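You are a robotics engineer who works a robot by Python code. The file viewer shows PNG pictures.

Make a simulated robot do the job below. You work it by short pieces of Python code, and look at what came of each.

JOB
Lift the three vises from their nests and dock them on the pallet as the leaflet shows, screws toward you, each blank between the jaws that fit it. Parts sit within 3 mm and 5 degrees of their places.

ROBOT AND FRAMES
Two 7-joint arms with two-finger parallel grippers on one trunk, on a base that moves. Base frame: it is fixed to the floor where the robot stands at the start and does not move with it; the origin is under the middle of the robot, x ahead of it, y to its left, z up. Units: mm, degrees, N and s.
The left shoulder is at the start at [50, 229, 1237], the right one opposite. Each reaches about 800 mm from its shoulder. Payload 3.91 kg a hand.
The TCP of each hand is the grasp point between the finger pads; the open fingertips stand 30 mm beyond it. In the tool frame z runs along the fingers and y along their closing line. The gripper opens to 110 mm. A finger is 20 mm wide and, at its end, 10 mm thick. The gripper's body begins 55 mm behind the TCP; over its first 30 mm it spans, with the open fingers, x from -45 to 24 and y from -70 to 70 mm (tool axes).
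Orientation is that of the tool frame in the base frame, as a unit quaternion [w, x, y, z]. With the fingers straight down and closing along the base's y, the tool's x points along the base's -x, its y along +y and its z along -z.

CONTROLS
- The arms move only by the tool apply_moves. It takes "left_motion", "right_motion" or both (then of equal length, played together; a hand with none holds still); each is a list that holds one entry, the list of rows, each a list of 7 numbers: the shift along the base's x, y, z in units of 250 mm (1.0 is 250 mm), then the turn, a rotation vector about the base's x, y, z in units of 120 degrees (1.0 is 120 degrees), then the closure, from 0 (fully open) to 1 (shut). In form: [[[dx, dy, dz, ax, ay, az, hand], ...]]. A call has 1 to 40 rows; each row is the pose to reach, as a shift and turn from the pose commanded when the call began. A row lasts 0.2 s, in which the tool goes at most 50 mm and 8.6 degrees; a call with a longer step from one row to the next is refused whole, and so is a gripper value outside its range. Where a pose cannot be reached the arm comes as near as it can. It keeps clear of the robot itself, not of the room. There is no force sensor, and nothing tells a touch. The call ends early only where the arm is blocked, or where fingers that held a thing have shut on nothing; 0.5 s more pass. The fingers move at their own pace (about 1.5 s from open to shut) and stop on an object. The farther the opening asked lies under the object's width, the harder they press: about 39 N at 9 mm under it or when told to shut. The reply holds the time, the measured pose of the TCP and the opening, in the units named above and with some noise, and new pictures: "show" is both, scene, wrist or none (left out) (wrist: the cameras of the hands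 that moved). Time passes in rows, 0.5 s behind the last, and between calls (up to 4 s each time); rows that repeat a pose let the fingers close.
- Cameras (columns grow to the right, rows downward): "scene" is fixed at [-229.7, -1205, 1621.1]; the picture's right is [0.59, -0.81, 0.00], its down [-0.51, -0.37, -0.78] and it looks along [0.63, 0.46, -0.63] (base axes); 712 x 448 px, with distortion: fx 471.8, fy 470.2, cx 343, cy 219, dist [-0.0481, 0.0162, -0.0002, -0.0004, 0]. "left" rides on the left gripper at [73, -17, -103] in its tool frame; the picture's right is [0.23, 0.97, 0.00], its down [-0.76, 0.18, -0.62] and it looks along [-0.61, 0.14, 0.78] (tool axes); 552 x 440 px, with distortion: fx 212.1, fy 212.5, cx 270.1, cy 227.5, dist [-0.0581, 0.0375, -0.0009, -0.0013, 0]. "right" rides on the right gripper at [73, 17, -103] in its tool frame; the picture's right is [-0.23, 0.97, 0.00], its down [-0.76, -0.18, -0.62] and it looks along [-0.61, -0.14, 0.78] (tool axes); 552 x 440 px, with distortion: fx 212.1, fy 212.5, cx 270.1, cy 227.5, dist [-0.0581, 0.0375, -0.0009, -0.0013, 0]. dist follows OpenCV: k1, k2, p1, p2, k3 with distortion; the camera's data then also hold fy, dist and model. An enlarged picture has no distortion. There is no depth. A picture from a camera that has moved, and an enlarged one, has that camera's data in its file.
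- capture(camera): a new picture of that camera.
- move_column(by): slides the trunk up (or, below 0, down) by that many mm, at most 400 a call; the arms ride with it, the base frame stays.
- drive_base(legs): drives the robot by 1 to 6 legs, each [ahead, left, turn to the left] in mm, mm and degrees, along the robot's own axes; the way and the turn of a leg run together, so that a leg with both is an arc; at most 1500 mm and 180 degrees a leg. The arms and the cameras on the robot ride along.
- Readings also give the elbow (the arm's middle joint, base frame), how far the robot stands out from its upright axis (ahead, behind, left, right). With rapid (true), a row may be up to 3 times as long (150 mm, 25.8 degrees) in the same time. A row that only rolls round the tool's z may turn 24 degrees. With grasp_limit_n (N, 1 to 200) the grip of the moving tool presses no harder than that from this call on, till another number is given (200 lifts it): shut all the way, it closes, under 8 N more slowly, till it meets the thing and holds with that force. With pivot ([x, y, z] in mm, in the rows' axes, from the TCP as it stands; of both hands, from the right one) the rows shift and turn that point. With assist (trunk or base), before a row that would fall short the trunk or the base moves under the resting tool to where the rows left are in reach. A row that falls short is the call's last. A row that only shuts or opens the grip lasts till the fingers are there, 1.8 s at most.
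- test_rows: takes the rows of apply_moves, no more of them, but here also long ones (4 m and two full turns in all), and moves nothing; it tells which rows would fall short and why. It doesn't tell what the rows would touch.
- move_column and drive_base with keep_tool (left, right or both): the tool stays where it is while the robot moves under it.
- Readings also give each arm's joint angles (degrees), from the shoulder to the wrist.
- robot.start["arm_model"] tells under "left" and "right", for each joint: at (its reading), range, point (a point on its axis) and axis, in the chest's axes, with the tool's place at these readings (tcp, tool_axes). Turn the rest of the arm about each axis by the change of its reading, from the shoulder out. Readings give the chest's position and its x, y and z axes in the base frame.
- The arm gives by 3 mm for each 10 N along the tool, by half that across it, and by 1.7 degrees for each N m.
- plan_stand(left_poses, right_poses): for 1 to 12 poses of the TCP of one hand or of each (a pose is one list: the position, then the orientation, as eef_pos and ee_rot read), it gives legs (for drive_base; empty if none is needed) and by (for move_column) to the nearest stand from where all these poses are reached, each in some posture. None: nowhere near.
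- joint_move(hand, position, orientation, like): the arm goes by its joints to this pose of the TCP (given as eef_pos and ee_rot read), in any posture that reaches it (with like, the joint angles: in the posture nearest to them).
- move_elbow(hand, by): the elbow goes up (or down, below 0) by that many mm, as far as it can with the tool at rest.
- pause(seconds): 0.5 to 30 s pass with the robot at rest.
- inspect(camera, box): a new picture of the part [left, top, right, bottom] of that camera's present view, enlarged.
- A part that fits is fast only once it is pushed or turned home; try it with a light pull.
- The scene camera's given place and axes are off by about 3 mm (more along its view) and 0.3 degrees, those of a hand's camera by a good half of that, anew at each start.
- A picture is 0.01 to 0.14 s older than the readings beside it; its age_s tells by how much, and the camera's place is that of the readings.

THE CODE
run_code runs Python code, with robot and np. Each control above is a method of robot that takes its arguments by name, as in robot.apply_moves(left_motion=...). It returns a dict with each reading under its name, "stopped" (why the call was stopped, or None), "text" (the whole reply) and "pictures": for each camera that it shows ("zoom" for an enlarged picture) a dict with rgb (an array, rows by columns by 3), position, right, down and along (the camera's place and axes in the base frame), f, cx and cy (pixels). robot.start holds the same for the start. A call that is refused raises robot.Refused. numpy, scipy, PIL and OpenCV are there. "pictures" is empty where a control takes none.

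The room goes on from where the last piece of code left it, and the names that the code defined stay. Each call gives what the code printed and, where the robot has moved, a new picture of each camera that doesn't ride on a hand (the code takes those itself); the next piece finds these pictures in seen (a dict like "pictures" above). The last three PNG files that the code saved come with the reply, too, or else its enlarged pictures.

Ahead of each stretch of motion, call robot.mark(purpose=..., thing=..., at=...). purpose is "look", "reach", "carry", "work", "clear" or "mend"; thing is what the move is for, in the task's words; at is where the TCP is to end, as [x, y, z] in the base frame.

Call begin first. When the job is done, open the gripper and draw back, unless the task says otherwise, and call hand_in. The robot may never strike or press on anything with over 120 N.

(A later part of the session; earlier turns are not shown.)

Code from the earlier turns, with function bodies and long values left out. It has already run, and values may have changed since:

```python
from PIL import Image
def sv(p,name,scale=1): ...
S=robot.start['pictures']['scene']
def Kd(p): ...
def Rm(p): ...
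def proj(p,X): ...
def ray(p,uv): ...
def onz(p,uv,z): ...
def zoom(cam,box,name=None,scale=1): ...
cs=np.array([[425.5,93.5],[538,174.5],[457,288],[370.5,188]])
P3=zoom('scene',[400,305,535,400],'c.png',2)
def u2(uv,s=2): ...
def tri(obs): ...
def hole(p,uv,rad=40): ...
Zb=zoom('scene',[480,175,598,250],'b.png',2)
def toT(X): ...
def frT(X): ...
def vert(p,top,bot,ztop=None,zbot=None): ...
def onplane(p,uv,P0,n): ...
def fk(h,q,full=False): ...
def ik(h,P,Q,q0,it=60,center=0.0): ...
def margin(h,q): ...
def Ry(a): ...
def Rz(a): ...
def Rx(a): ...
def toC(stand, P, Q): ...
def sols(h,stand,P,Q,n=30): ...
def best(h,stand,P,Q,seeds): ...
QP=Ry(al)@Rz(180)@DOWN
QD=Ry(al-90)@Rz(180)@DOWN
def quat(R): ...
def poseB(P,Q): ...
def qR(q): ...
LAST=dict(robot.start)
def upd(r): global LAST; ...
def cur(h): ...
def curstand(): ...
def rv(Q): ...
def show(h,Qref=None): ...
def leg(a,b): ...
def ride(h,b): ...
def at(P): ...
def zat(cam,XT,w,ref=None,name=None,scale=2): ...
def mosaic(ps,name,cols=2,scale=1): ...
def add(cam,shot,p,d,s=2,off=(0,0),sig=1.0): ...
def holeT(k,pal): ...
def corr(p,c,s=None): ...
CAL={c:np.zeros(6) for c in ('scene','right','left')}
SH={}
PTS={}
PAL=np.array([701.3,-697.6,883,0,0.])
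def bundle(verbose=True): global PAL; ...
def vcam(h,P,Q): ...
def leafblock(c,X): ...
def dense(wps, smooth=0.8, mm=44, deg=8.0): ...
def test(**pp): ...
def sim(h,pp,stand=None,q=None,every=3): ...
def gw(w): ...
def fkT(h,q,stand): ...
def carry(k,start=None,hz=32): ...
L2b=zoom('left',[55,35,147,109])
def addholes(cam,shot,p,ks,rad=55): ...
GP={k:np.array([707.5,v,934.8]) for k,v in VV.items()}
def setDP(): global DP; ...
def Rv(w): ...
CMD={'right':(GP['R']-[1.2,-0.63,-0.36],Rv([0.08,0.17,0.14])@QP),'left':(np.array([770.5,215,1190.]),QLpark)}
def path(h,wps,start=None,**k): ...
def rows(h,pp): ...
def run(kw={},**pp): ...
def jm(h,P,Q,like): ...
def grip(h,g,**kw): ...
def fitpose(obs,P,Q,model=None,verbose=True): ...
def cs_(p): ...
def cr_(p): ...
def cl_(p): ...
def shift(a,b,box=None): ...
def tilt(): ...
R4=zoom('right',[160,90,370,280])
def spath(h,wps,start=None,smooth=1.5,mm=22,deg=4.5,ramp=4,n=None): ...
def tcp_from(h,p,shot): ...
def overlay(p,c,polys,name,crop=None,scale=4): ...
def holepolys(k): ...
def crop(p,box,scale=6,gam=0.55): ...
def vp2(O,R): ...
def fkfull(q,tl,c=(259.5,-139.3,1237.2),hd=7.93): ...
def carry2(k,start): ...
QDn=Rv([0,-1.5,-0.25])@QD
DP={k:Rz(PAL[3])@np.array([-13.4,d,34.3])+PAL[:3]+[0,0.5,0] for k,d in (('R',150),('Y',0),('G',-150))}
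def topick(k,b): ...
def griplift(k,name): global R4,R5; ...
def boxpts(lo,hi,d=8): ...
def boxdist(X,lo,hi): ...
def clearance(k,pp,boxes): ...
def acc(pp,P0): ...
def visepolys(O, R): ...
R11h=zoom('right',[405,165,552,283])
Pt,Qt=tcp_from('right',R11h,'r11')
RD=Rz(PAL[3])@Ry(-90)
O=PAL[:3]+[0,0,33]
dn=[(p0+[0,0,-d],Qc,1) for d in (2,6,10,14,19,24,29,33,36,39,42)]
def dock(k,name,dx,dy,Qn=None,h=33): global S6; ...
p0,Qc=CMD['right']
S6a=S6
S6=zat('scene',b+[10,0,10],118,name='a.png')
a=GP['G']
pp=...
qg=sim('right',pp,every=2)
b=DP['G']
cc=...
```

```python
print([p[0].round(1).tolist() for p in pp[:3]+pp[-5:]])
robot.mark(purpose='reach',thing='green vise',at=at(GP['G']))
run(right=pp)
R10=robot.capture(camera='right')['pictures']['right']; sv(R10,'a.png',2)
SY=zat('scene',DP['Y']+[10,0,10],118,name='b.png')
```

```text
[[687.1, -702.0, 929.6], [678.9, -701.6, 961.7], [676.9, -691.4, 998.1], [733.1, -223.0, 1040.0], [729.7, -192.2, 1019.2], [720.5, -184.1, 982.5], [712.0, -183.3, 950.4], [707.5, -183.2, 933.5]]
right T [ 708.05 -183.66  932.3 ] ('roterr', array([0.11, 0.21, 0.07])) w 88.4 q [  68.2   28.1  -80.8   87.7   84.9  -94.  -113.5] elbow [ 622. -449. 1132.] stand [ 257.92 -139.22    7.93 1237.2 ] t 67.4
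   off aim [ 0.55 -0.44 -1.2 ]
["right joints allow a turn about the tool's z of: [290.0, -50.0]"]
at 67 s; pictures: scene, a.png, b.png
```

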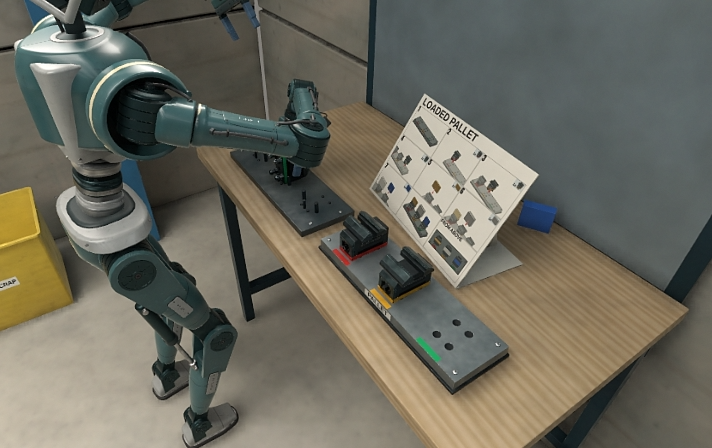

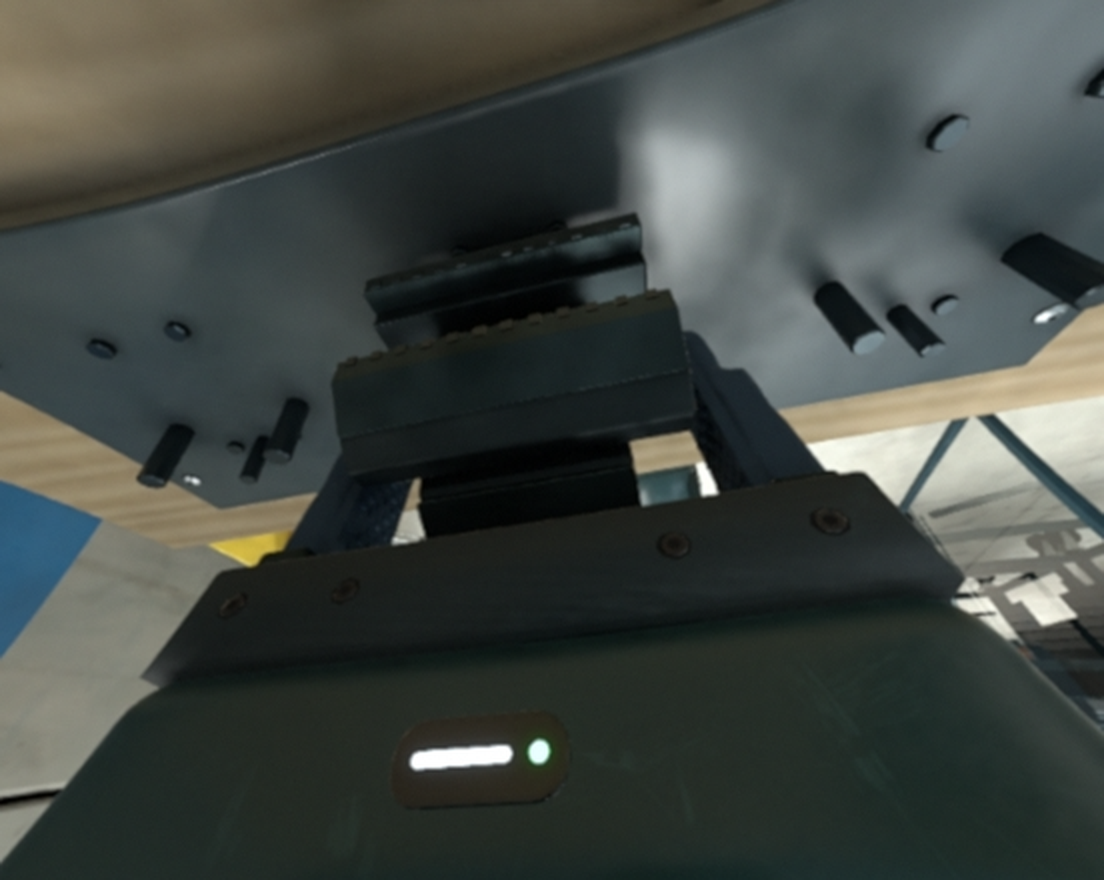

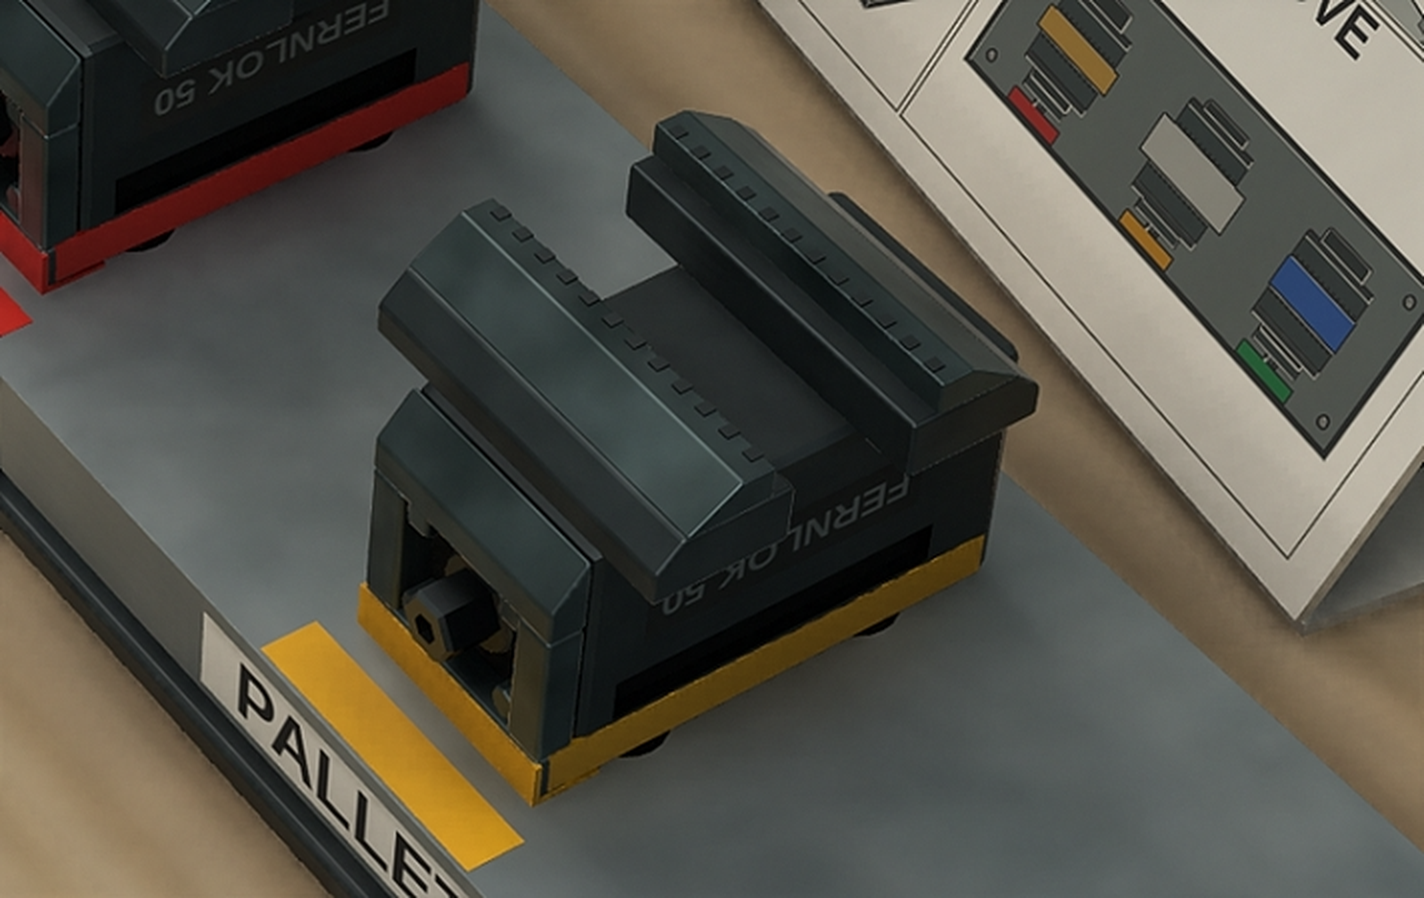

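```python
DP['G']=Rz(PAL[3])@np.array([-12.7,-150,34.3])+PAL[:3]+[0,0.4,0]
griplift('G','green vise')
a=GP['G']; b=DP['G']
BX={'Rdock':((647,-592,880),(755,-513,956)),'Ydock':((647,-742,880),(755,-663,956)),'Rpins':((664,-370,868),(693,-295,900))}
for v1,pit,v2 in ((-400,-10,-800),(-330,-10,-740),(-300,-12,-700)):
    cc=spath('right',[([a[0],a[1],1020],QP,1),([712,v1,1048],Ry(pit)@QP,1),([700,v2,1040],QDn,1),([b[0],b[1],1028],QDn,1),(b+[0,0,33],QDn,1)],smooth=1.0,mm=25,deg=5,ramp=5)
    print(len(cc),clearance('G',cc,BX),acc(cc,CMD['right'][0])); sim('right',cc); test(right=cc)
```

```text
right T [ 708.07 -182.9   934.2 ] ('roterr', array([0.11, 0.21, 0.07])) w 49.8 q [  68.3   28.   -80.7   87.7   84.9  -94.1 -113.4] elbow [ 618. -450. 1135.] stand [ 258.07 -139.05    7.93 1237.1 ] t 68.8
   off aim [0.57 0.32 0.7 ]
["right joints allow a turn about the tool's z of: [290.0, -50.0]"]
tilt [0. 0.]
right T [ 707.36 -182.42  952.  ] ('roterr', array([-0.  ,  0.19,  0.08])) w 49.8 q [  70.1   28.5  -80.2   89.3   86.6  -95.7 -112.1] elbow [ 623. -450. 1143.] stand [ 260.05 -139.47    7.93 1236.2 ] t 72.3
   off aim [-0.14  0.6  -1.5 ]
["right joints allow a turn about the tool's z of: [280.0, -60.0]"]
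tilt [ 1.43 -0.09]
in hand ((-0.04581825942022988, 0.014392049431322107), 0.8354317959149679)
a.png tile 712 449
37 {'Rdock': np.float64(14.5), 'Ydock': np.float64(15.2), 'Rpins': np.float64(64.9)} (np.float64(0.38), np.float64(0.17))
0 [ 708. -183.  956.] [  70.   29.  -80.   89.   87.  -96. -112.] m 19 e 0.0 elbow [ 623. -452. 1145.]
3 [ 708. -187. 1000.] [  74.   30.  -78.   92.   90. -100. -110.] m 15 e 0.0 elbow [ 627. -458. 1164.]
6 [ 709. -249. 1029.] [  76.   41.  -75.  100.   91. -102. -113.] m 13 e 0.0 elbow [ 606. -512. 1181.]
9 [ 710. -322. 1038.] [  76.   53.  -74.  106.   91. -101. -120.] m 14 e 0.0 elbow [ 568. -567. 1192.]
12 [ 712. -394. 1046.] [  75.   66.  -72.  109.   89.  -99. -129.] m 16 e 0.0 elbow [ 520. -612. 1205.]
15 [ 710. -467. 1047.] [  72.   82.  -71.  116.   83.  -86. -138.] m 28 e 0.0 elbow [ 445. -652. 1223.]
18 [ 708. -538. 1045.] [  68.   98.  -74.  119.   77.  -64. -147.] m 25 e 0.0 elbow [ 364. -669. 1250.]
21 [ 706. -610. 1044.] [  67.  110.  -82.  117.   76.  -39. -156.] m 16 e 0.0 elbow [ 305. -666. 1273.]
24 [ 704. -682. 1042.] [  50.  115.  -81.  108.   90.   -6. -172.] m 0 e 5.4 elbow [ 296. -657. 1312.]
27 [ 701. -753. 1041.] [  34.  112.  -83.   92.   70.   28. -147.] m 25 e 0.0 elbow [ 329. -658. 1321.]
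30 [ 696. -825. 1032.] [  33.  103.  -90.   71.   68.   47. -140.] m 32 e 0.0 elbow [ 355. -667. 1280.]
33 [ 691. -852.  974.] [  30.   91.  -96.   54.   71.   56. -137.] m 35 e 0.0 elbow [ 388. -666. 1224.]
36 [ 691. -852.  948.] [  29.   86.  -98.   48.   74.   58. -138.] m 34 e 0.0 elbow [ 400. -662. 1200.]
right hand would fall short: row 25 (row 25: joint 7 at its end (1 is at the shoulder); short by 8.0 mm and 2.0 degrees; another posture of the arm reaches the last pose; with assist the robot looks for a place from which the rows are in reach)
37 {'Rdock': np.float64(14.5), 'Ydock': np.float64(18.4), 'Rpins': np.float64(68.9)} (np.float64(0.42), np.float64(0.17))
0 [ 708. -183.  956.] [  70.   29.  -80.   89.   87.  -96. -112.] m 19 e 0.0 elbow [ 623. -452. 1145.]
3 [ 708. -187. 1000.] [  74.   30.  -78.   92.   90. -100. -110.] m 15 e 0.0 elbow [ 627. -458. 1164.]
6 [ 709. -247. 1032.] [  76.   41.  -75.  101.   91. -102. -112.] m 13 e 0.0 elbow [ 607. -512. 1182.]
9 [ 711. -318. 1045.] [  76.   54.  -73.  108.   89. -100. -118.] m 15 e 0.0 elbow [ 567. -569. 1195.]
12 [ 710. -390. 1047.] [  74.   70.  -72.  118.   81.  -91. -125.] m 24 e 0.0 elbow [ 501. -625. 1208.]
15 [ 708. -463. 1045.] [  70.   88.  -72.  125.   72.  -74. -132.] m 19 e 0.0 elbow [ 414. -661. 1232.]
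18 [ 706. -535. 1044.] [  66.  104.  -78.  126.   64.  -49. -138.] m 18 e 0.0 elbow [ 334. -669. 1263.]
21 [ 704. -607. 1043.] [  66.  114.  -89.  121.   54.  -22. -138.] m 23 e 0.0 elbow [ 286. -662. 1279.]
24 [ 702. -680. 1041.] [  80.  117. -106.  109.   42.   -0. -135.] m 30 e 0.0 elbow [ 260. -659. 1253.]
27 [ 699. -752. 1038.] [  89.  115. -118.   92.   41.   20. -137.] m 29 e 0.0 elbow [ 266. -661. 1229.]
30 [ 693. -824. 1029.] [  85.  108. -121.   71.   40.   36. -129.] m 26 e 0.0 elbow [ 305. -668. 1232.]
33 [ 691. -852.  974.] [  76.   92. -139.   54.   68.   54. -137.] m 8 e 0.0 elbow [ 382. -667. 1221.]
36 [ 691. -852.  948.] [  69.   84. -147.   48.   83.   62. -138.] m 0 e 0.0 elbow [ 416. -659. 1205.]
every row is in reach
37 {'Rdock': np.float64(14.6), 'Ydock': np.float64(21.8), 'Rpins': np.float64(71.1)} (np.float64(0.43), np.float64(0.17))
0 [ 708. -183.  956.] [  70.   29.  -80.   89.   87.  -96. -112.] m 19 e 0.0 elbow [ 623. -452. 1145.]
3 [ 708. -187. 1000.] [  74.   30.  -78.   92.   90. -100. -110.] m 15 e 0.0 elbow [ 627. -458. 1164.]
6 [ 710. -246. 1035.] [  77.   41.  -75.  102.   90. -101. -111.] m 14 e 0.0 elbow [ 606. -513. 1184.]
9 [ 711. -317. 1047.] [  77.   55.  -73.  113.   84.  -98. -116.] m 17 e 0.0 elbow [ 561. -576. 1197.]
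12 [ 709. -389. 1046.] [  73.   73.  -72.  124.   74.  -86. -122.] m 20 e 0.0 elbow [ 486. -633. 1211.]
15 [ 707. -462. 1045.] [  68.   92.  -74.  130.   64.  -66. -127.] m 14 e 0.0 elbow [ 395. -665. 1238.]
18 [ 705. -534. 1043.] [  65.  107.  -82.  130.   51.  -40. -128.] m 14 e 0.0 elbow [ 320. -668. 1269.]
21 [ 703. -606. 1042.] [  74.  115.  -99.  122.   28.  -16. -117.] m 22 e 0.0 elbow [ 273. -661. 1265.]
24 [ 701. -679. 1040.] [ 100.  121. -120.  108.   12.    1. -115.] m 26 e 0.0 elbow [ 238. -650. 1201.]
27 [ 697. -751. 1036.] [ 106.  120. -125.   92.   11.   17. -115.] m 22 e 0.0 elbow [ 249. -652. 1186.]
30 [ 693. -823. 1029.] [ 108.  113. -129.   72.   13.   31. -113.] m 18 e 0.0 elbow [ 283. -661. 1191.]
33 [ 691. -852.  974.] [ 143.  118. -146.   54.  -15.   41. -102.] m 1 e 0.0 elbow [ 311. -644. 1116.]
36 [ 691. -852.  948.] [ 155.  123. -146.   48.  -29.   45.  -99.] m 1 e 0.0 elbow [ 325. -630. 1084.]
every row is in reach
at 72 s; pictures: scene, a.png
```

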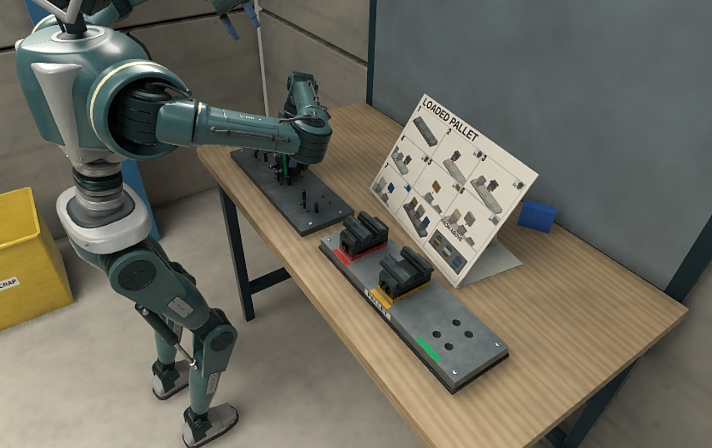

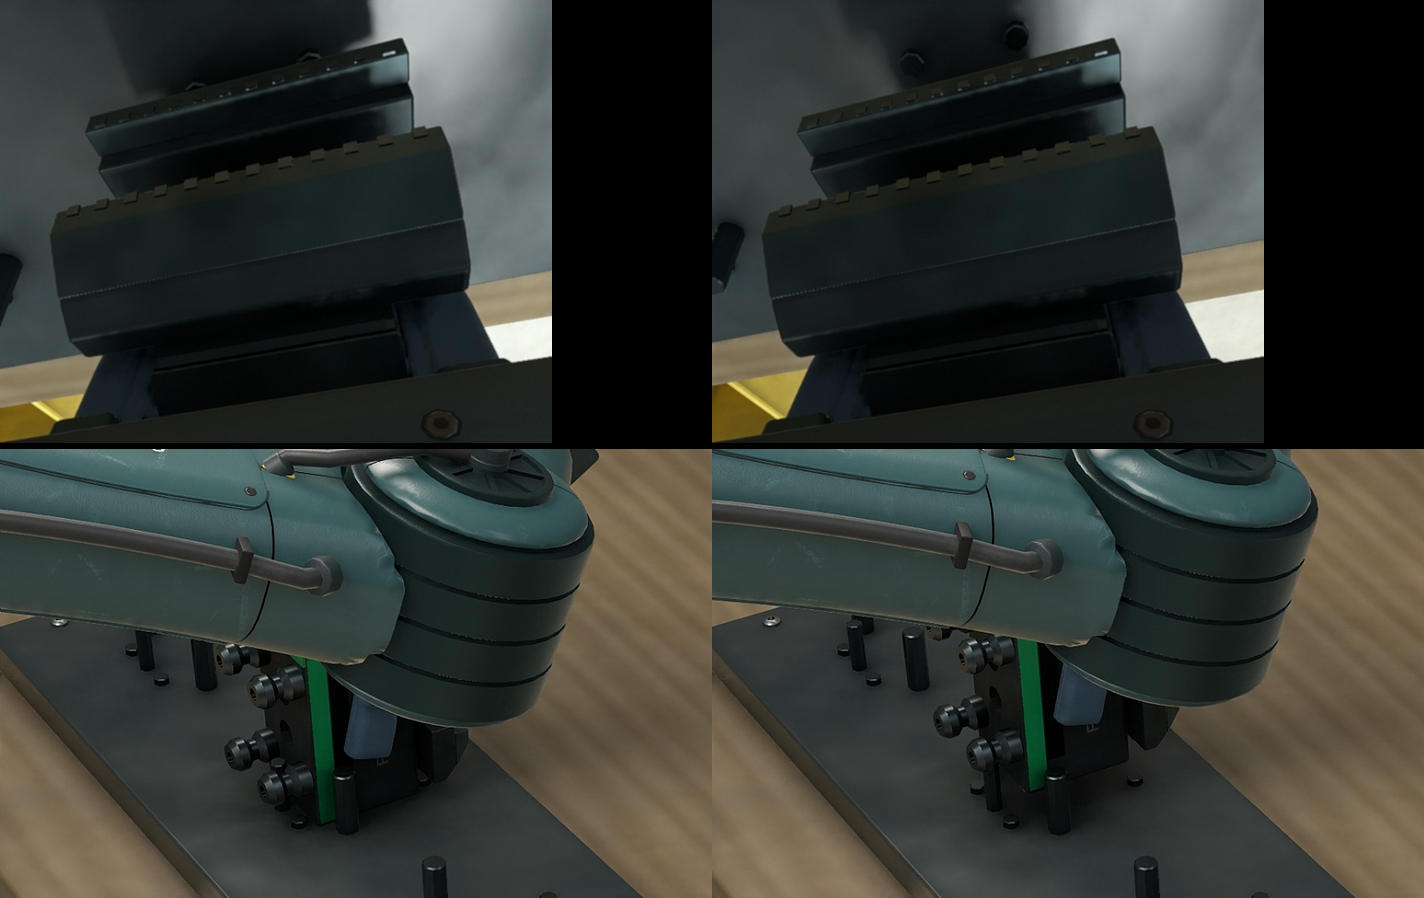

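```python
def simq(h,pp,stand=None,q=None):
    stand=stand or curstand(); q=np.array(LAST[h+'_joint angles']) if q is None else q; qs=[q]; em=0
    for P,Q,g in pp:
        q,e=ik(h,*toC(stand,P,Q),q); qs.append(q); em=max(em,e)
    return np.array(qs),em
cand=[]
for v1,v2 in ((-340,-750),(-350,-760),(-360,-770),(-375,-780),(-330,-780),(-310,-800)):
    cc=spath('right',[([a[0],a[1],1020],QP,1),([712,v1,1056],Ry(-10)@QP,1),([700,v2,1046],QDn,1),([b[0],b[1],1030],QDn,1),(b+[0,0,33],QDn,1)],smooth=1.0,mm=25,deg=5,ramp=5)
    full=cc+[(b+[0,0,10],QDn,1),(b+[0,0,-14],QDn,1)]
    qs,em=simq('right',full); m=min(margin('right',q) for q in qs); t=robot.test_rows(right_motion=rows('right',full[-40:]))['text']
    print(v1,v2,len(cc),round(m),round(em,2),np.abs(np.diff(qs[:-2],axis=0)).max().round(1),qs[-1].round(),clearance('G',cc,BX),t[:30])
    if t.startswith('every') and em<0.3: cand.append((m,cc))
cc=max(cand,key=lambda x:x[0])[1]
run(right=cc); print('tilt',tilt())
R5=zoom('right',[160,90,370,280])
mosaic([R4,R5],'a.png',2,1.2); S6=zat('scene',b+[10,0,10],118)
R12=robot.capture(camera='right')['pictures']['right']; sv(R12,'c.png',2)
O=Rz(PAL[3])@[0,-150,33]+PAL[:3]
overlay(S6,cs_(S6),visepolys(O,RD)+holepolys('G'),'b.png',(220,170,530,420))
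```

```text
-340 -750 37 7 0.04 9.0 [  44.   72. -140.   34.  100.   69. -135.] {'Rdock': np.float64(21.4), 'Ydock': np.float64(23.8), 'Rpins': np.float64(71.5)} every row is in reach
-350 -760 37 13 0.03 10.3 [  36.   74. -124.   34.   90.   66. -135.] {'Rdock': np.float64(21.4), 'Ydock': np.float64(23.2), 'Rpins': np.float64(70.7)} every row is in reach
-360 -770 37 9 0.03 14.9 [  27.   75. -105.   34.   81.   63. -135.] {'Rdock': np.float64(21.3), 'Ydock': np.float64(22.7), 'Rpins': np.float64(70.0)} every row is in reach
-375 -780 37 8 0.03 26.5 [  24.   76. -100.   34.   79.   63. -135.] {'Rdock': np.float64(21.4), 'Ydock': np.float64(22.2), 'Rpins': np.float64(69.1)} every row is in reach
-330 -780 38 12 0.03 15.9 [  28.   75. -107.   34.   82.   64. -135.] {'Rdock': np.float64(21.4), 'Ydock': np.float64(22.8), 'Rpins': np.float64(72.7)} every row is in reach
-310 -800 38 7 0.04 25.1 [  24.   76. -100.   34.   78.   63. -135.] {'Rdock': np.float64(21.4), 'Ydock': np.float64(22.5), 'Rpins': np.float64(74.7)} every row is in reach
right T [ 690.89 -852.21  944.5 ] ('roterr', array([ 0.01,  0.97, -0.03])) w 50.1 q [  54.    86.2 -127.    48.8   77.5   59.1 -138.1] elbow [ 406. -663. 1208.] stand [ 261.77 -141.7     7.93 1237.2 ] t 80.1
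   off aim [-0.31 -0.06 -3.41]
["right joints allow a turn about the tool's z of: [310.0, -30.0]"]
tilt [ 1.51 -2.53]
a.png tile 552 443
at 80 s; pictures: scene, a.png, c.png, b.png
```

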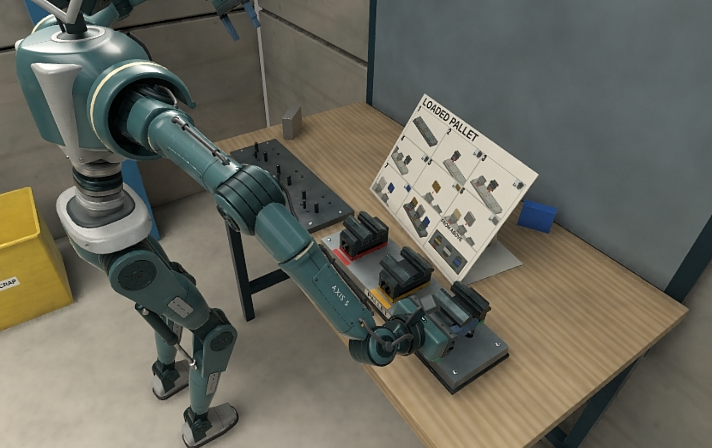

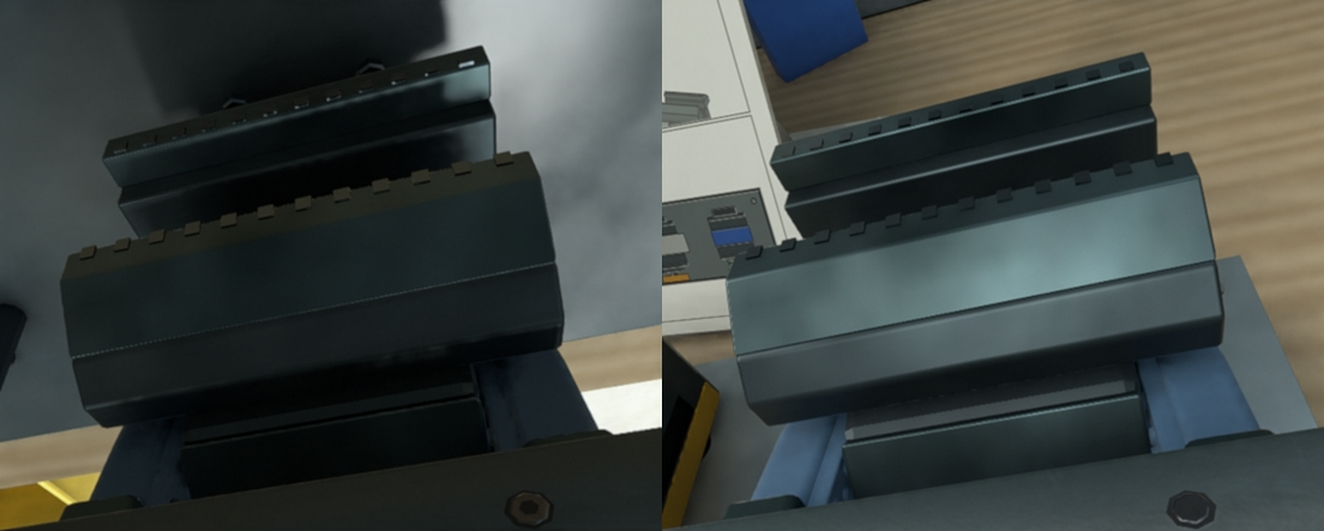

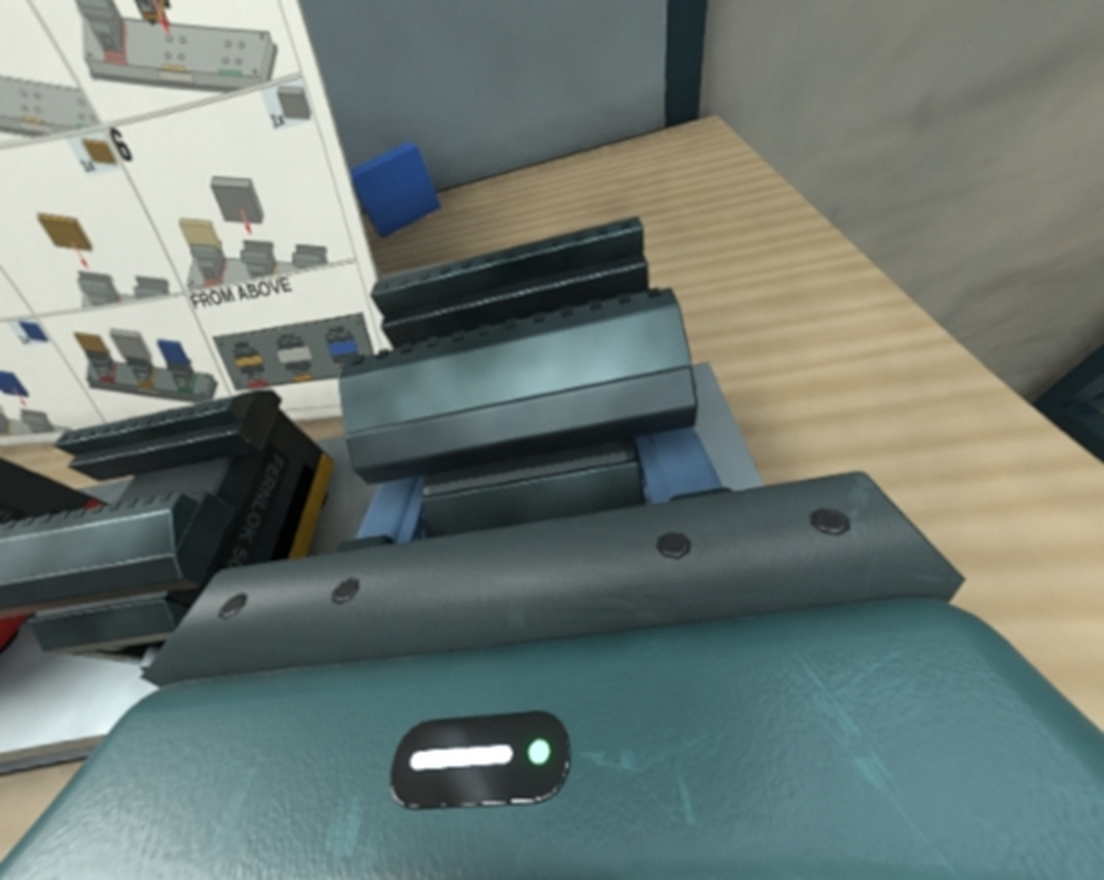

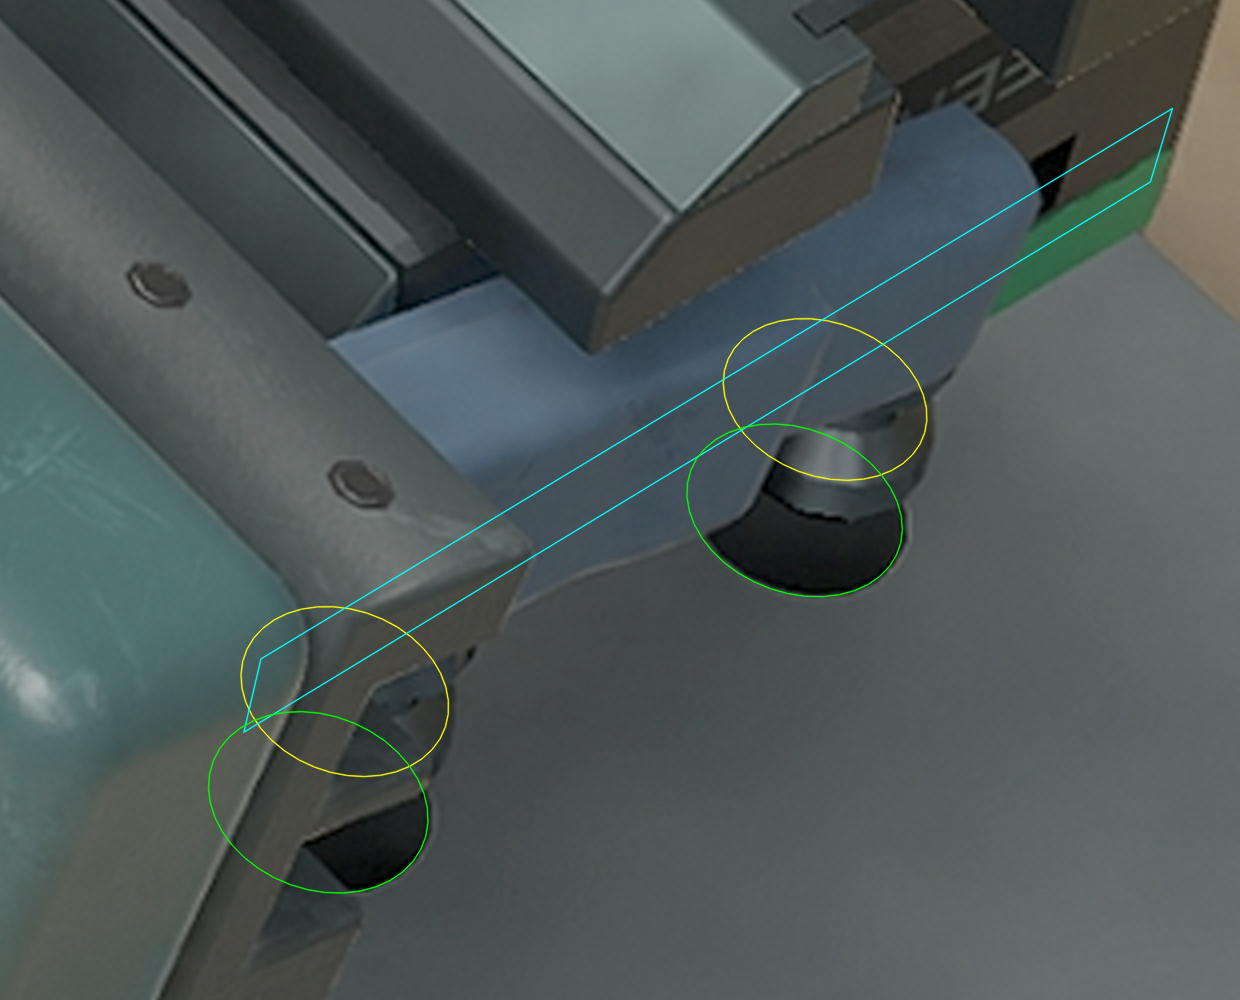

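```python
S6=zat('scene',b+[10,0,40],130,name='a.png'); R5b=zoom('right',[160,90,370,280]); print(toT(R5['position']),toT(R5b['position']))
Image.fromarray(crop(R5b,(0,0,552,443),2,0.7)).save('b.png')
R12b=zoom('right',[150,55,242,129]); R12y=zoom('right',[20,180,180,308]); mosaic([R12b,R12y],'c.png',2,1.5)
```

```text
[ 609.7  -869.24 1039.6 ] [ 609.7  -869.24 1039.6 ]
c.png tile 552 443
at 80 s; pictures: a.png, b.png, c.png
```

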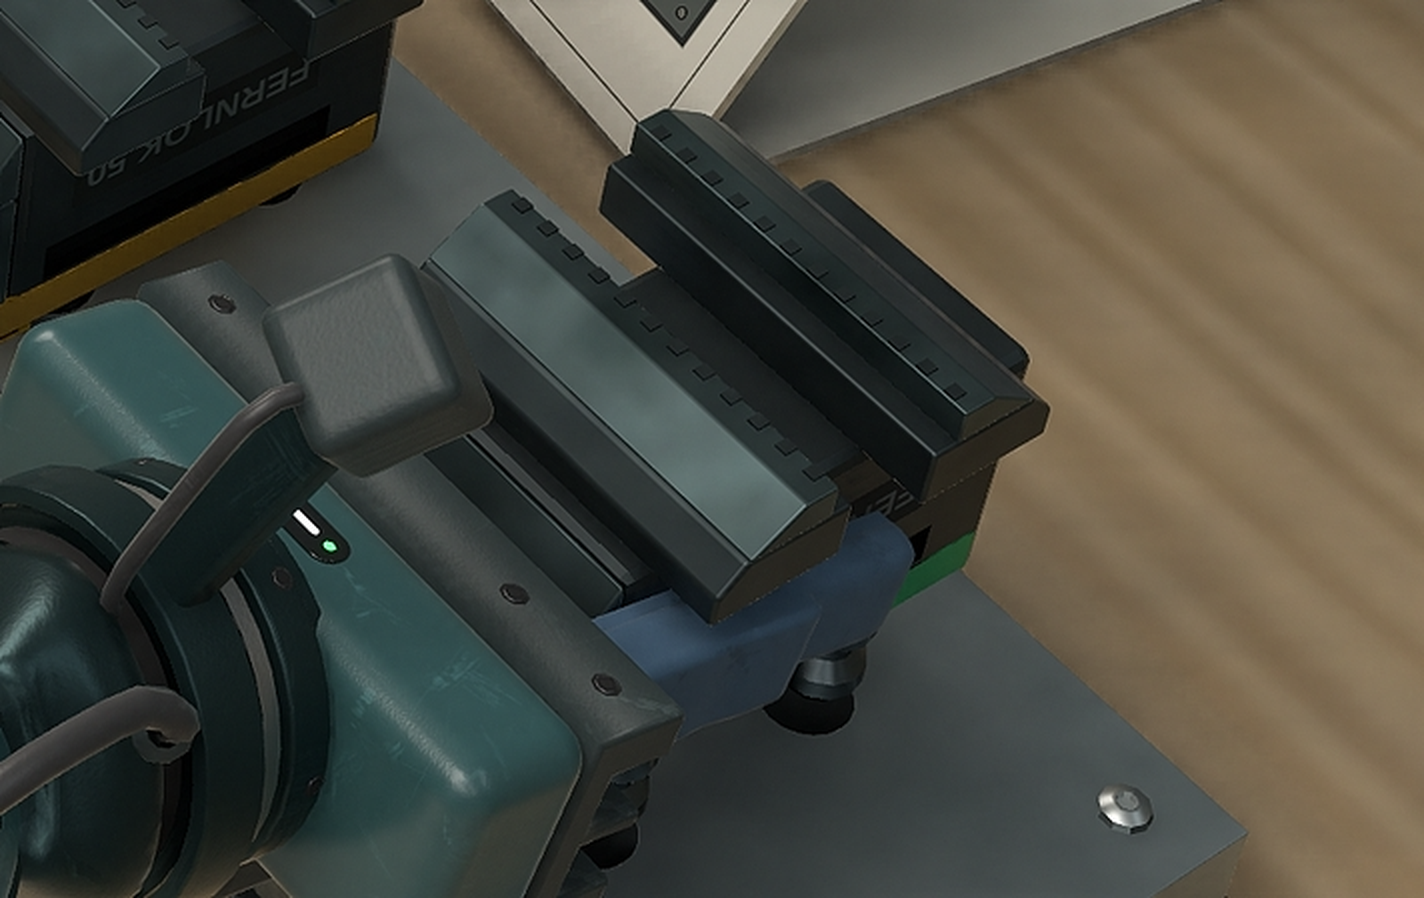

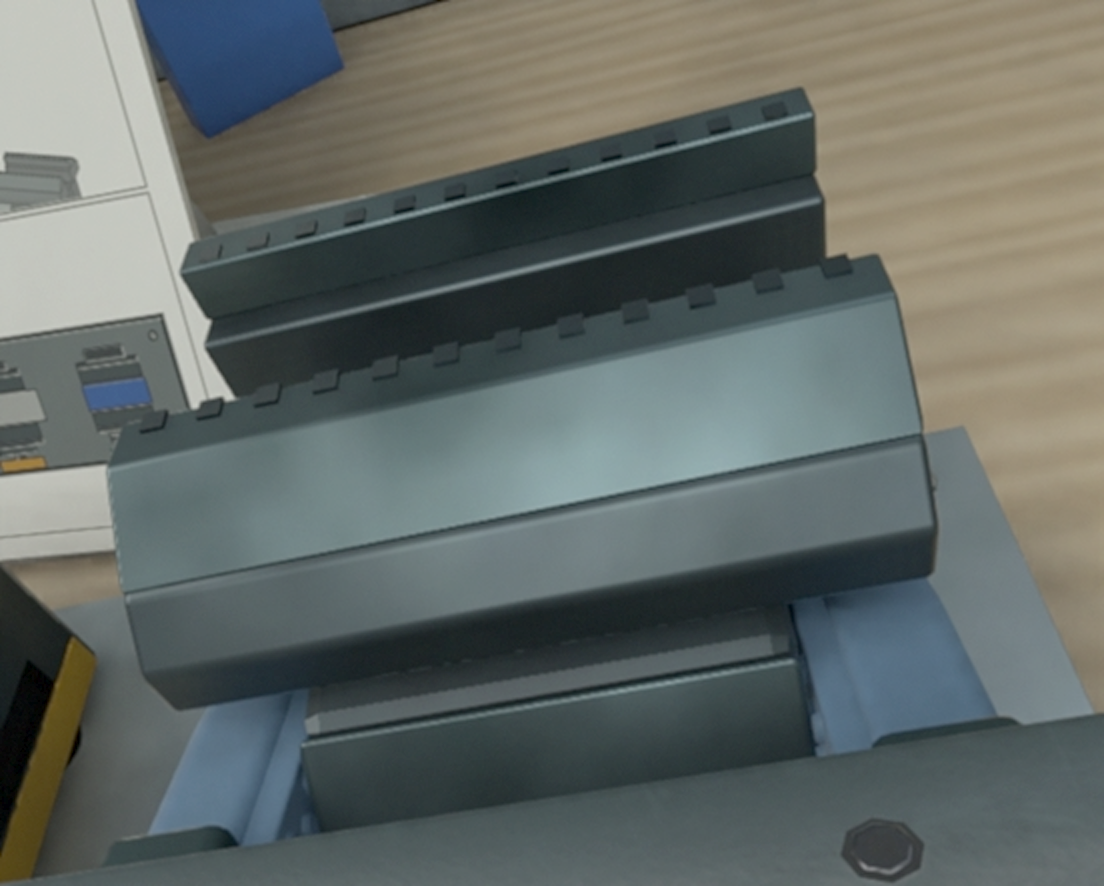

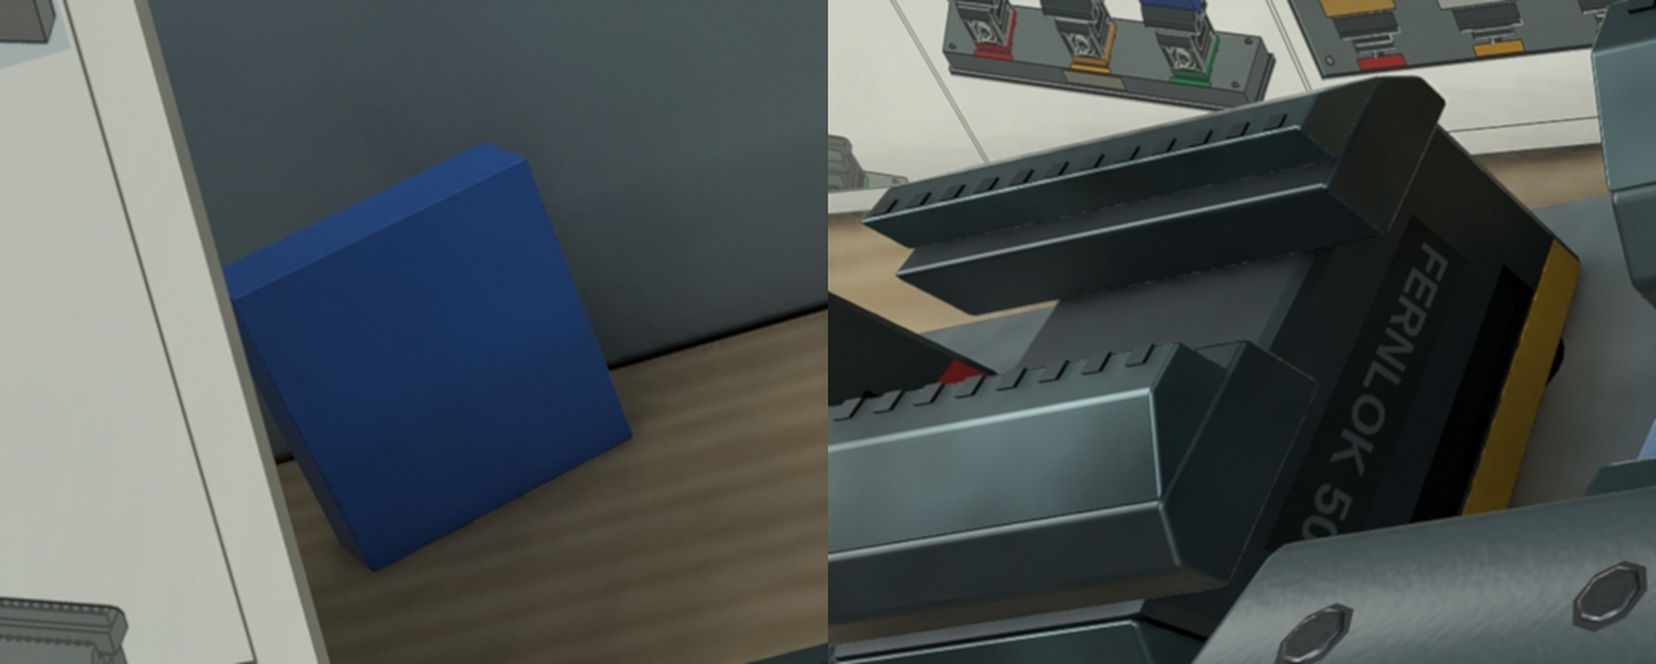

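```python
add('scene',None,S6,{'g1':(808,505),'g2':(485,204),'g3':(966,413),'g4':(637,124),'Pfr':(1248,832)})
add('right','r12',R5b,{'g1':(893,290),'g2':(108,467),'g3':(813,112),'g4':(182,274),'Pfr':(964,425)})
add('scene',None,SY,{'y1':(741,483),'y3':(944,385),'y4':(655,125),'y5':(916,428),'y6':(631,165),'y7':(686,538)})
add('right','r12',R12y,{'y1':(1151,388),'y3':(1298,125),'y4':(862,222),'y5':(1325,185),'y6':(897,276),'y7':(1160,500)},1.5,(828,0))
add('right','r12',R12b,{'B1':(234,300),'B2':(527,160),'B3':(487,142),'B10':(374,572),'B20':(633,436)},1.5)
add('scene',None,Zb,{'B1':(515,363),'B2':(906,465),'B3':(922,396),'B10':(443,596),'B20':(822,700)})
add('scene',None,P3,{'Pfr':(1095,392)})
bundle(False); print(SH['r12']); Pt,Qt=tcp_from('right',R5b,'r12'); print(Pt-b,rv(Qt@QD.T))
OG=Rz(PAL[3])@[0,-150,0]+PAL[:3]
for n in ['g1','g2','g3','g4','Pfr']: print(n,PTS[n]-OG)
for n in ['y1','y3','y4','y5','y6']: print(n,PTS[n]-PAL[:3])
for n in ['B1','B2','B3','B10','B20']: print(n,PTS[n])
p0,Qc=CMD['right']; dn=[(p0+[0,0,-d],Rv([0,-0.7,0])@Qc,1) for d in (2,6,10,14,19,24,29,33,36,39,42,45)]
sim('right',dn); test(right=dn)
```

```text
rms 0.4756306720045475 PAL [ 704.21 -702.72  880.51   -0.06    0.52] +- [0.37 0.33 0.43 0.05 0.94]
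{'scene': array([-1.95,  2.49, -4.76,  0.04, -0.36,  0.09]), 'right': array([ 1.17, -0.51,  1.86, -0.1 ,  0.1 ,  0.23]), 'left': array([ 0.19,  0.95,  2.27,  0.06, -0.02, -0.03])}
[-0.05  0.3   0.05 -0.02  0.01  0.02]
[-0.47  0.19 29.63] [-0.01 -0.53 -0.26]
g1 [-18.29 -37.97 102.92]
g2 [-17.02  39.14 101.86]
g3 [ 17.18 -38.12 102.26]
g4 [ 18.15  38.78 101.32]
Pfr [ 71.27 -79.67  -1.69]
y1 [-22.7  -35.63  72.94]
y3 [ 19.23 -37.    73.74]
y4 [19.82 40.04 73.19]
y5 [ 14.1  -37.06  66.46]
y6 [15.28 40.44 65.46]
B1 [1113.09 -669.23  910.8 ]
B2 [1153.96 -737.29  910.54]
B3 [1176.23 -724.01  911.08]
B10 [1113.19 -668.99  846.31]
B20 [1154.39 -737.31  846.27]
0 [ 691. -852.  946.] [  52.   85. -128.   48.   81.   61. -139.] m 19 e 0.0 elbow [ 411. -663. 1202.]
3 [ 691. -852.  934.] [  49.   82. -129.   45.   85.   63. -139.] m 18 e 0.0 elbow [ 420. -659. 1190.]
6 [ 691. -852.  919.] [  45.   79. -129.   41.   89.   66. -138.] m 18 e 0.0 elbow [ 429. -653. 1174.]
9 [ 691. -852.  909.] [  42.   76. -130.   38.   92.   67. -137.] m 17 e 0.0 elbow [ 434. -649. 1161.]
11 [ 691. -852.  903.] [  39.   74. -130.   36.   94.   68. -136.] m 17 e 0.0 elbow [ 436. -646. 1153.]
every row is in reach
at 80 s; pictures: scene
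```

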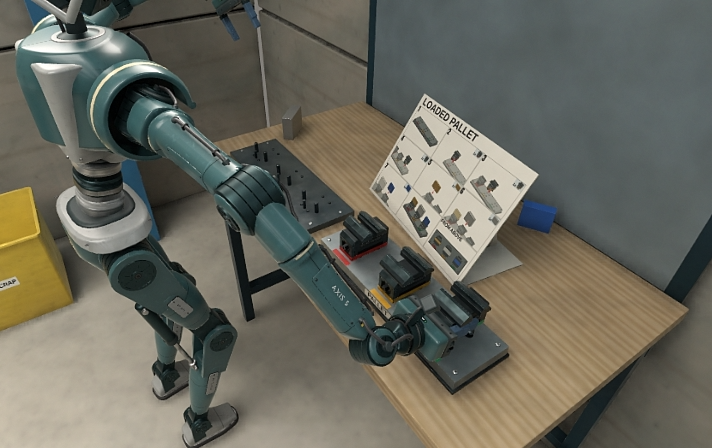

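```python
dock('G','green vise',-1.1,0.5,Rv([0,-0.6,0])@CMD['right'][1])
```

```text
right T [ 690.44 -852.7   927.3 ] ('roterr', array([-0.06,  0.48, -0.24])) w 50.0 q [  41.5   81.9 -119.2   44.    82.6   62.4 -138.6] elbow [ 413. -656. 1188.] stand [ 261.82 -140.72    7.93 1237.7 ] t 82.6
   off aim [ 0.34 -1.05  0.39]
["right joints allow a turn about the tool's z of: [310.0, -30.0]"]
tilt [ 1.47 -2.43]
right T [ 690.08 -850.92  917.4 ] ('roterr', array([-0.01, -0.68, -0.22])) w 49.5 q [  36.8   77.7 -119.2   38.5   87.2   65.3 -137.2] elbow [ 425. -648. 1165.] stand [ 259.51 -138.61    7.94 1236.7 ] t 84.0
   off aim [-0.02  0.73 10.49]
["right joints allow a turn about the tool's z of: [310.0, -30.0]"]
tilt [0.21 0.29]
at 84 s; pictures: scene, a.png
```

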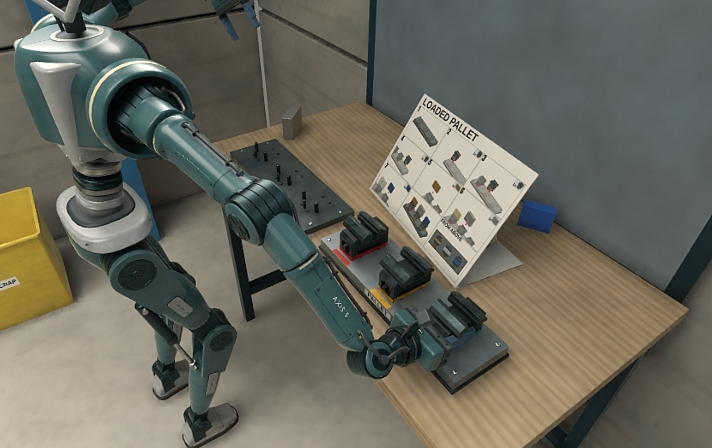

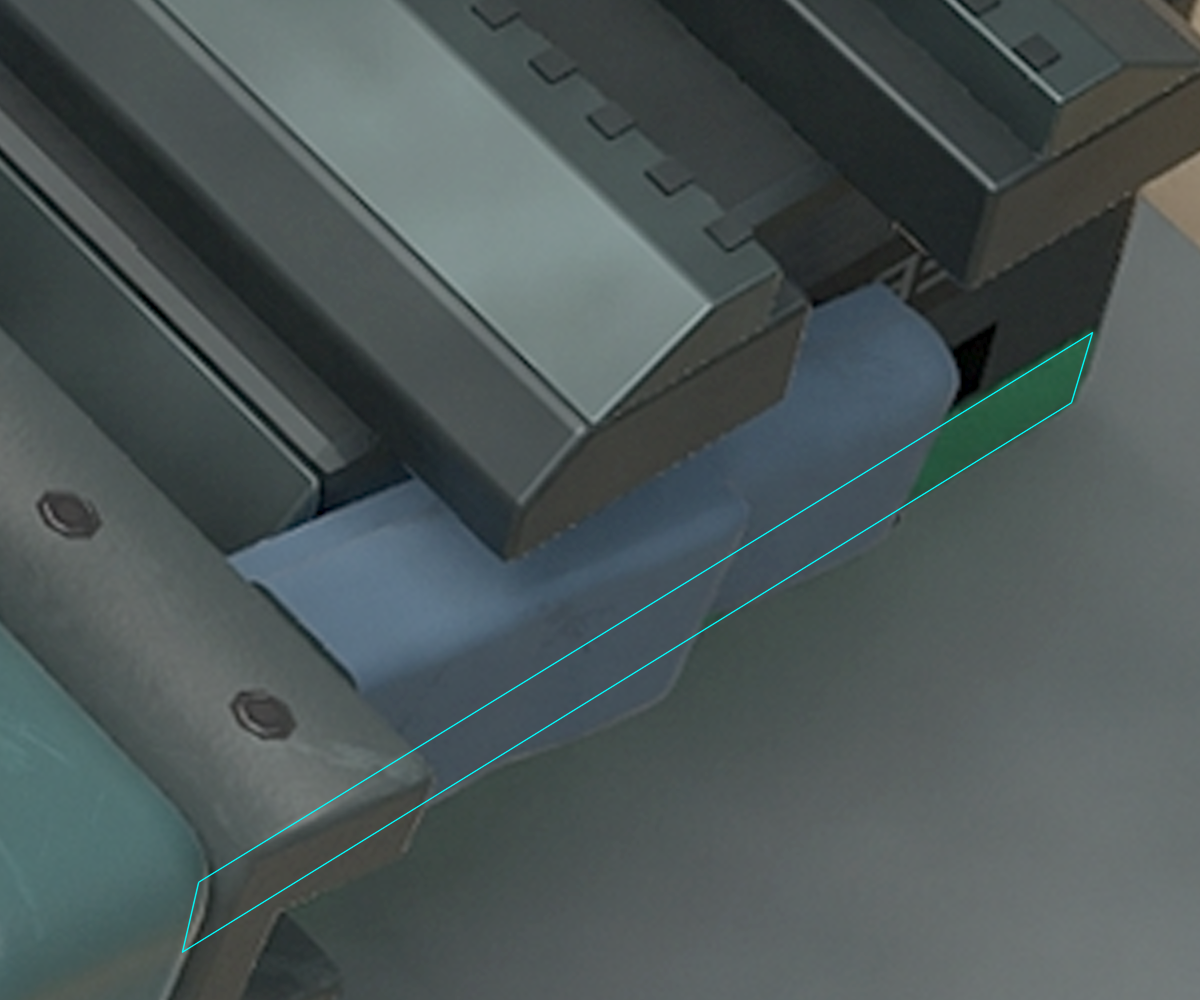

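```python
p0,Qc=CMD['right']; S6a=S6
run(right=[(p0+[0,0,d],Qc,1) for d in (-3,-5,-2,3,6.5)]); print('tilt',tilt())
robot.mark(purpose='clear',thing='green vise',at=at(b+[-22,0,80]))
grip('right',gw(94)); print('tilt',tilt())
S6=zat('scene',b+[10,0,10],118,name='a.png'); print('scene',shift(S6a,S6,(400,130,520,250)))
R13=robot.capture(camera='right')['pictures']['right']; sv(R13,'b.png',2)
L3=robot.capture(camera='left')['pictures']['left']
L3b=zoom('left',[55,35,147,109]); L3g=zoom('left',[215,70,330,160])
ZT=848.3
c=corr(L2b,CAL['left'],SH['l2'])
for t,bb in [((245,197),(435,204)),((457,488),(628,479)),((447,531),(617,518))]: print('brass',toT(vert(c,np.array(t)*2/1.5,np.array(bb)*2/1.5,zbot=ZT)))
print('foot',toT(onz(c,u2([(622,296),(417,30)],1.5),ZT)))
print('wall',toT(onz(c,u2([(0,95),(597,662)],1.5),ZT)))
Sc=cs_(S)
print('table',toT(onz(Sc,[(197,148),(366,102),(689,310),(430,447),(600,378),(510,445)],ZT)))
print('wall line',toT(onz(cs_(Zb),u2([(490,312),(880,557),(1420,895)]),ZT)))
for n in ['Ga','Gb','Gd','Gb0']: print(n,PTS[n])
Lf=[zoom('scene',[x-59,y-37,x+59,y+38]) for x,y in cs]; mosaic(Lf,'c.png',2,1)
```

```text
right T [ 690.08 -850.92  917.4 ] ('roterr', array([-0.01, -0.68, -0.22])) w 49.9 q [  37.3   78.5 -118.7   39.8   86.6   64.9 -138. ] elbow [ 423. -653. 1170.] stand [ 261.57 -141.46    7.92 1236.9 ] t 85.1
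   off aim [-0.02  0.73  3.99]
["right joints allow a turn about the tool's z of: [310.0, -30.0]"]
tilt [ 0.8  -1.52]
right T [ 689.94 -850.    913.5 ] ('roterr', array([ 0.11, -0.16,  0.25])) w 93.6 q [  36.3   77.3 -118.8   37.8   86.4   65.1 -136.6] elbow [ 424. -649. 1162.] stand [ 259.29 -139.44    7.93 1237.9 ] t 86.8
   off aim [-0.16  1.65  0.09]
["right joints allow a turn about the tool's z of: [310.0, -30.0]"]
tilt [ 0.13 -0.06]
scene ((-0.05259221115034762, -0.2627249629446027), 1.0059227712949117)
brass [[1094.42 -449.16  848.3 ]
 [1094.7  -448.99  902.67]]
brass [[1124.32 -364.67  848.3 ]
 [1124.11 -364.83  902.63]]
brass [[1141.53 -369.96  848.3 ]
 [1141.64 -369.88  903.39]]
foot [[1067.86 -366.59  848.3 ]
 [1047.45 -451.28  848.3 ]]
wall [[1204.35 -677.61  848.3 ]
 [1203.45 -380.85  848.3 ]]
table [[  546.24   159.54   848.3 ]
 [ 1207.51   147.39   848.3 ]
 [ 1200.1  -1074.28   848.3 ]
 [  534.47  -987.13   848.3 ]
 [  887.04 -1065.49   848.3 ]
 [  647.65 -1058.23   848.3 ]]
wall line [[1203.11 -605.06  848.3 ]
 [1203.51 -713.89  848.3 ]
 [1204.35 -846.21  848.3 ]]
Ga [831.68  34.17 925.98]
Gb [808.95  57.84 925.92]
Gd [905.57 105.56 925.71]
Gb0 [809.    57.78 848.62]
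c.png tile 712 449
at 87 s; pictures: scene, a.png, b.png, c.png
```

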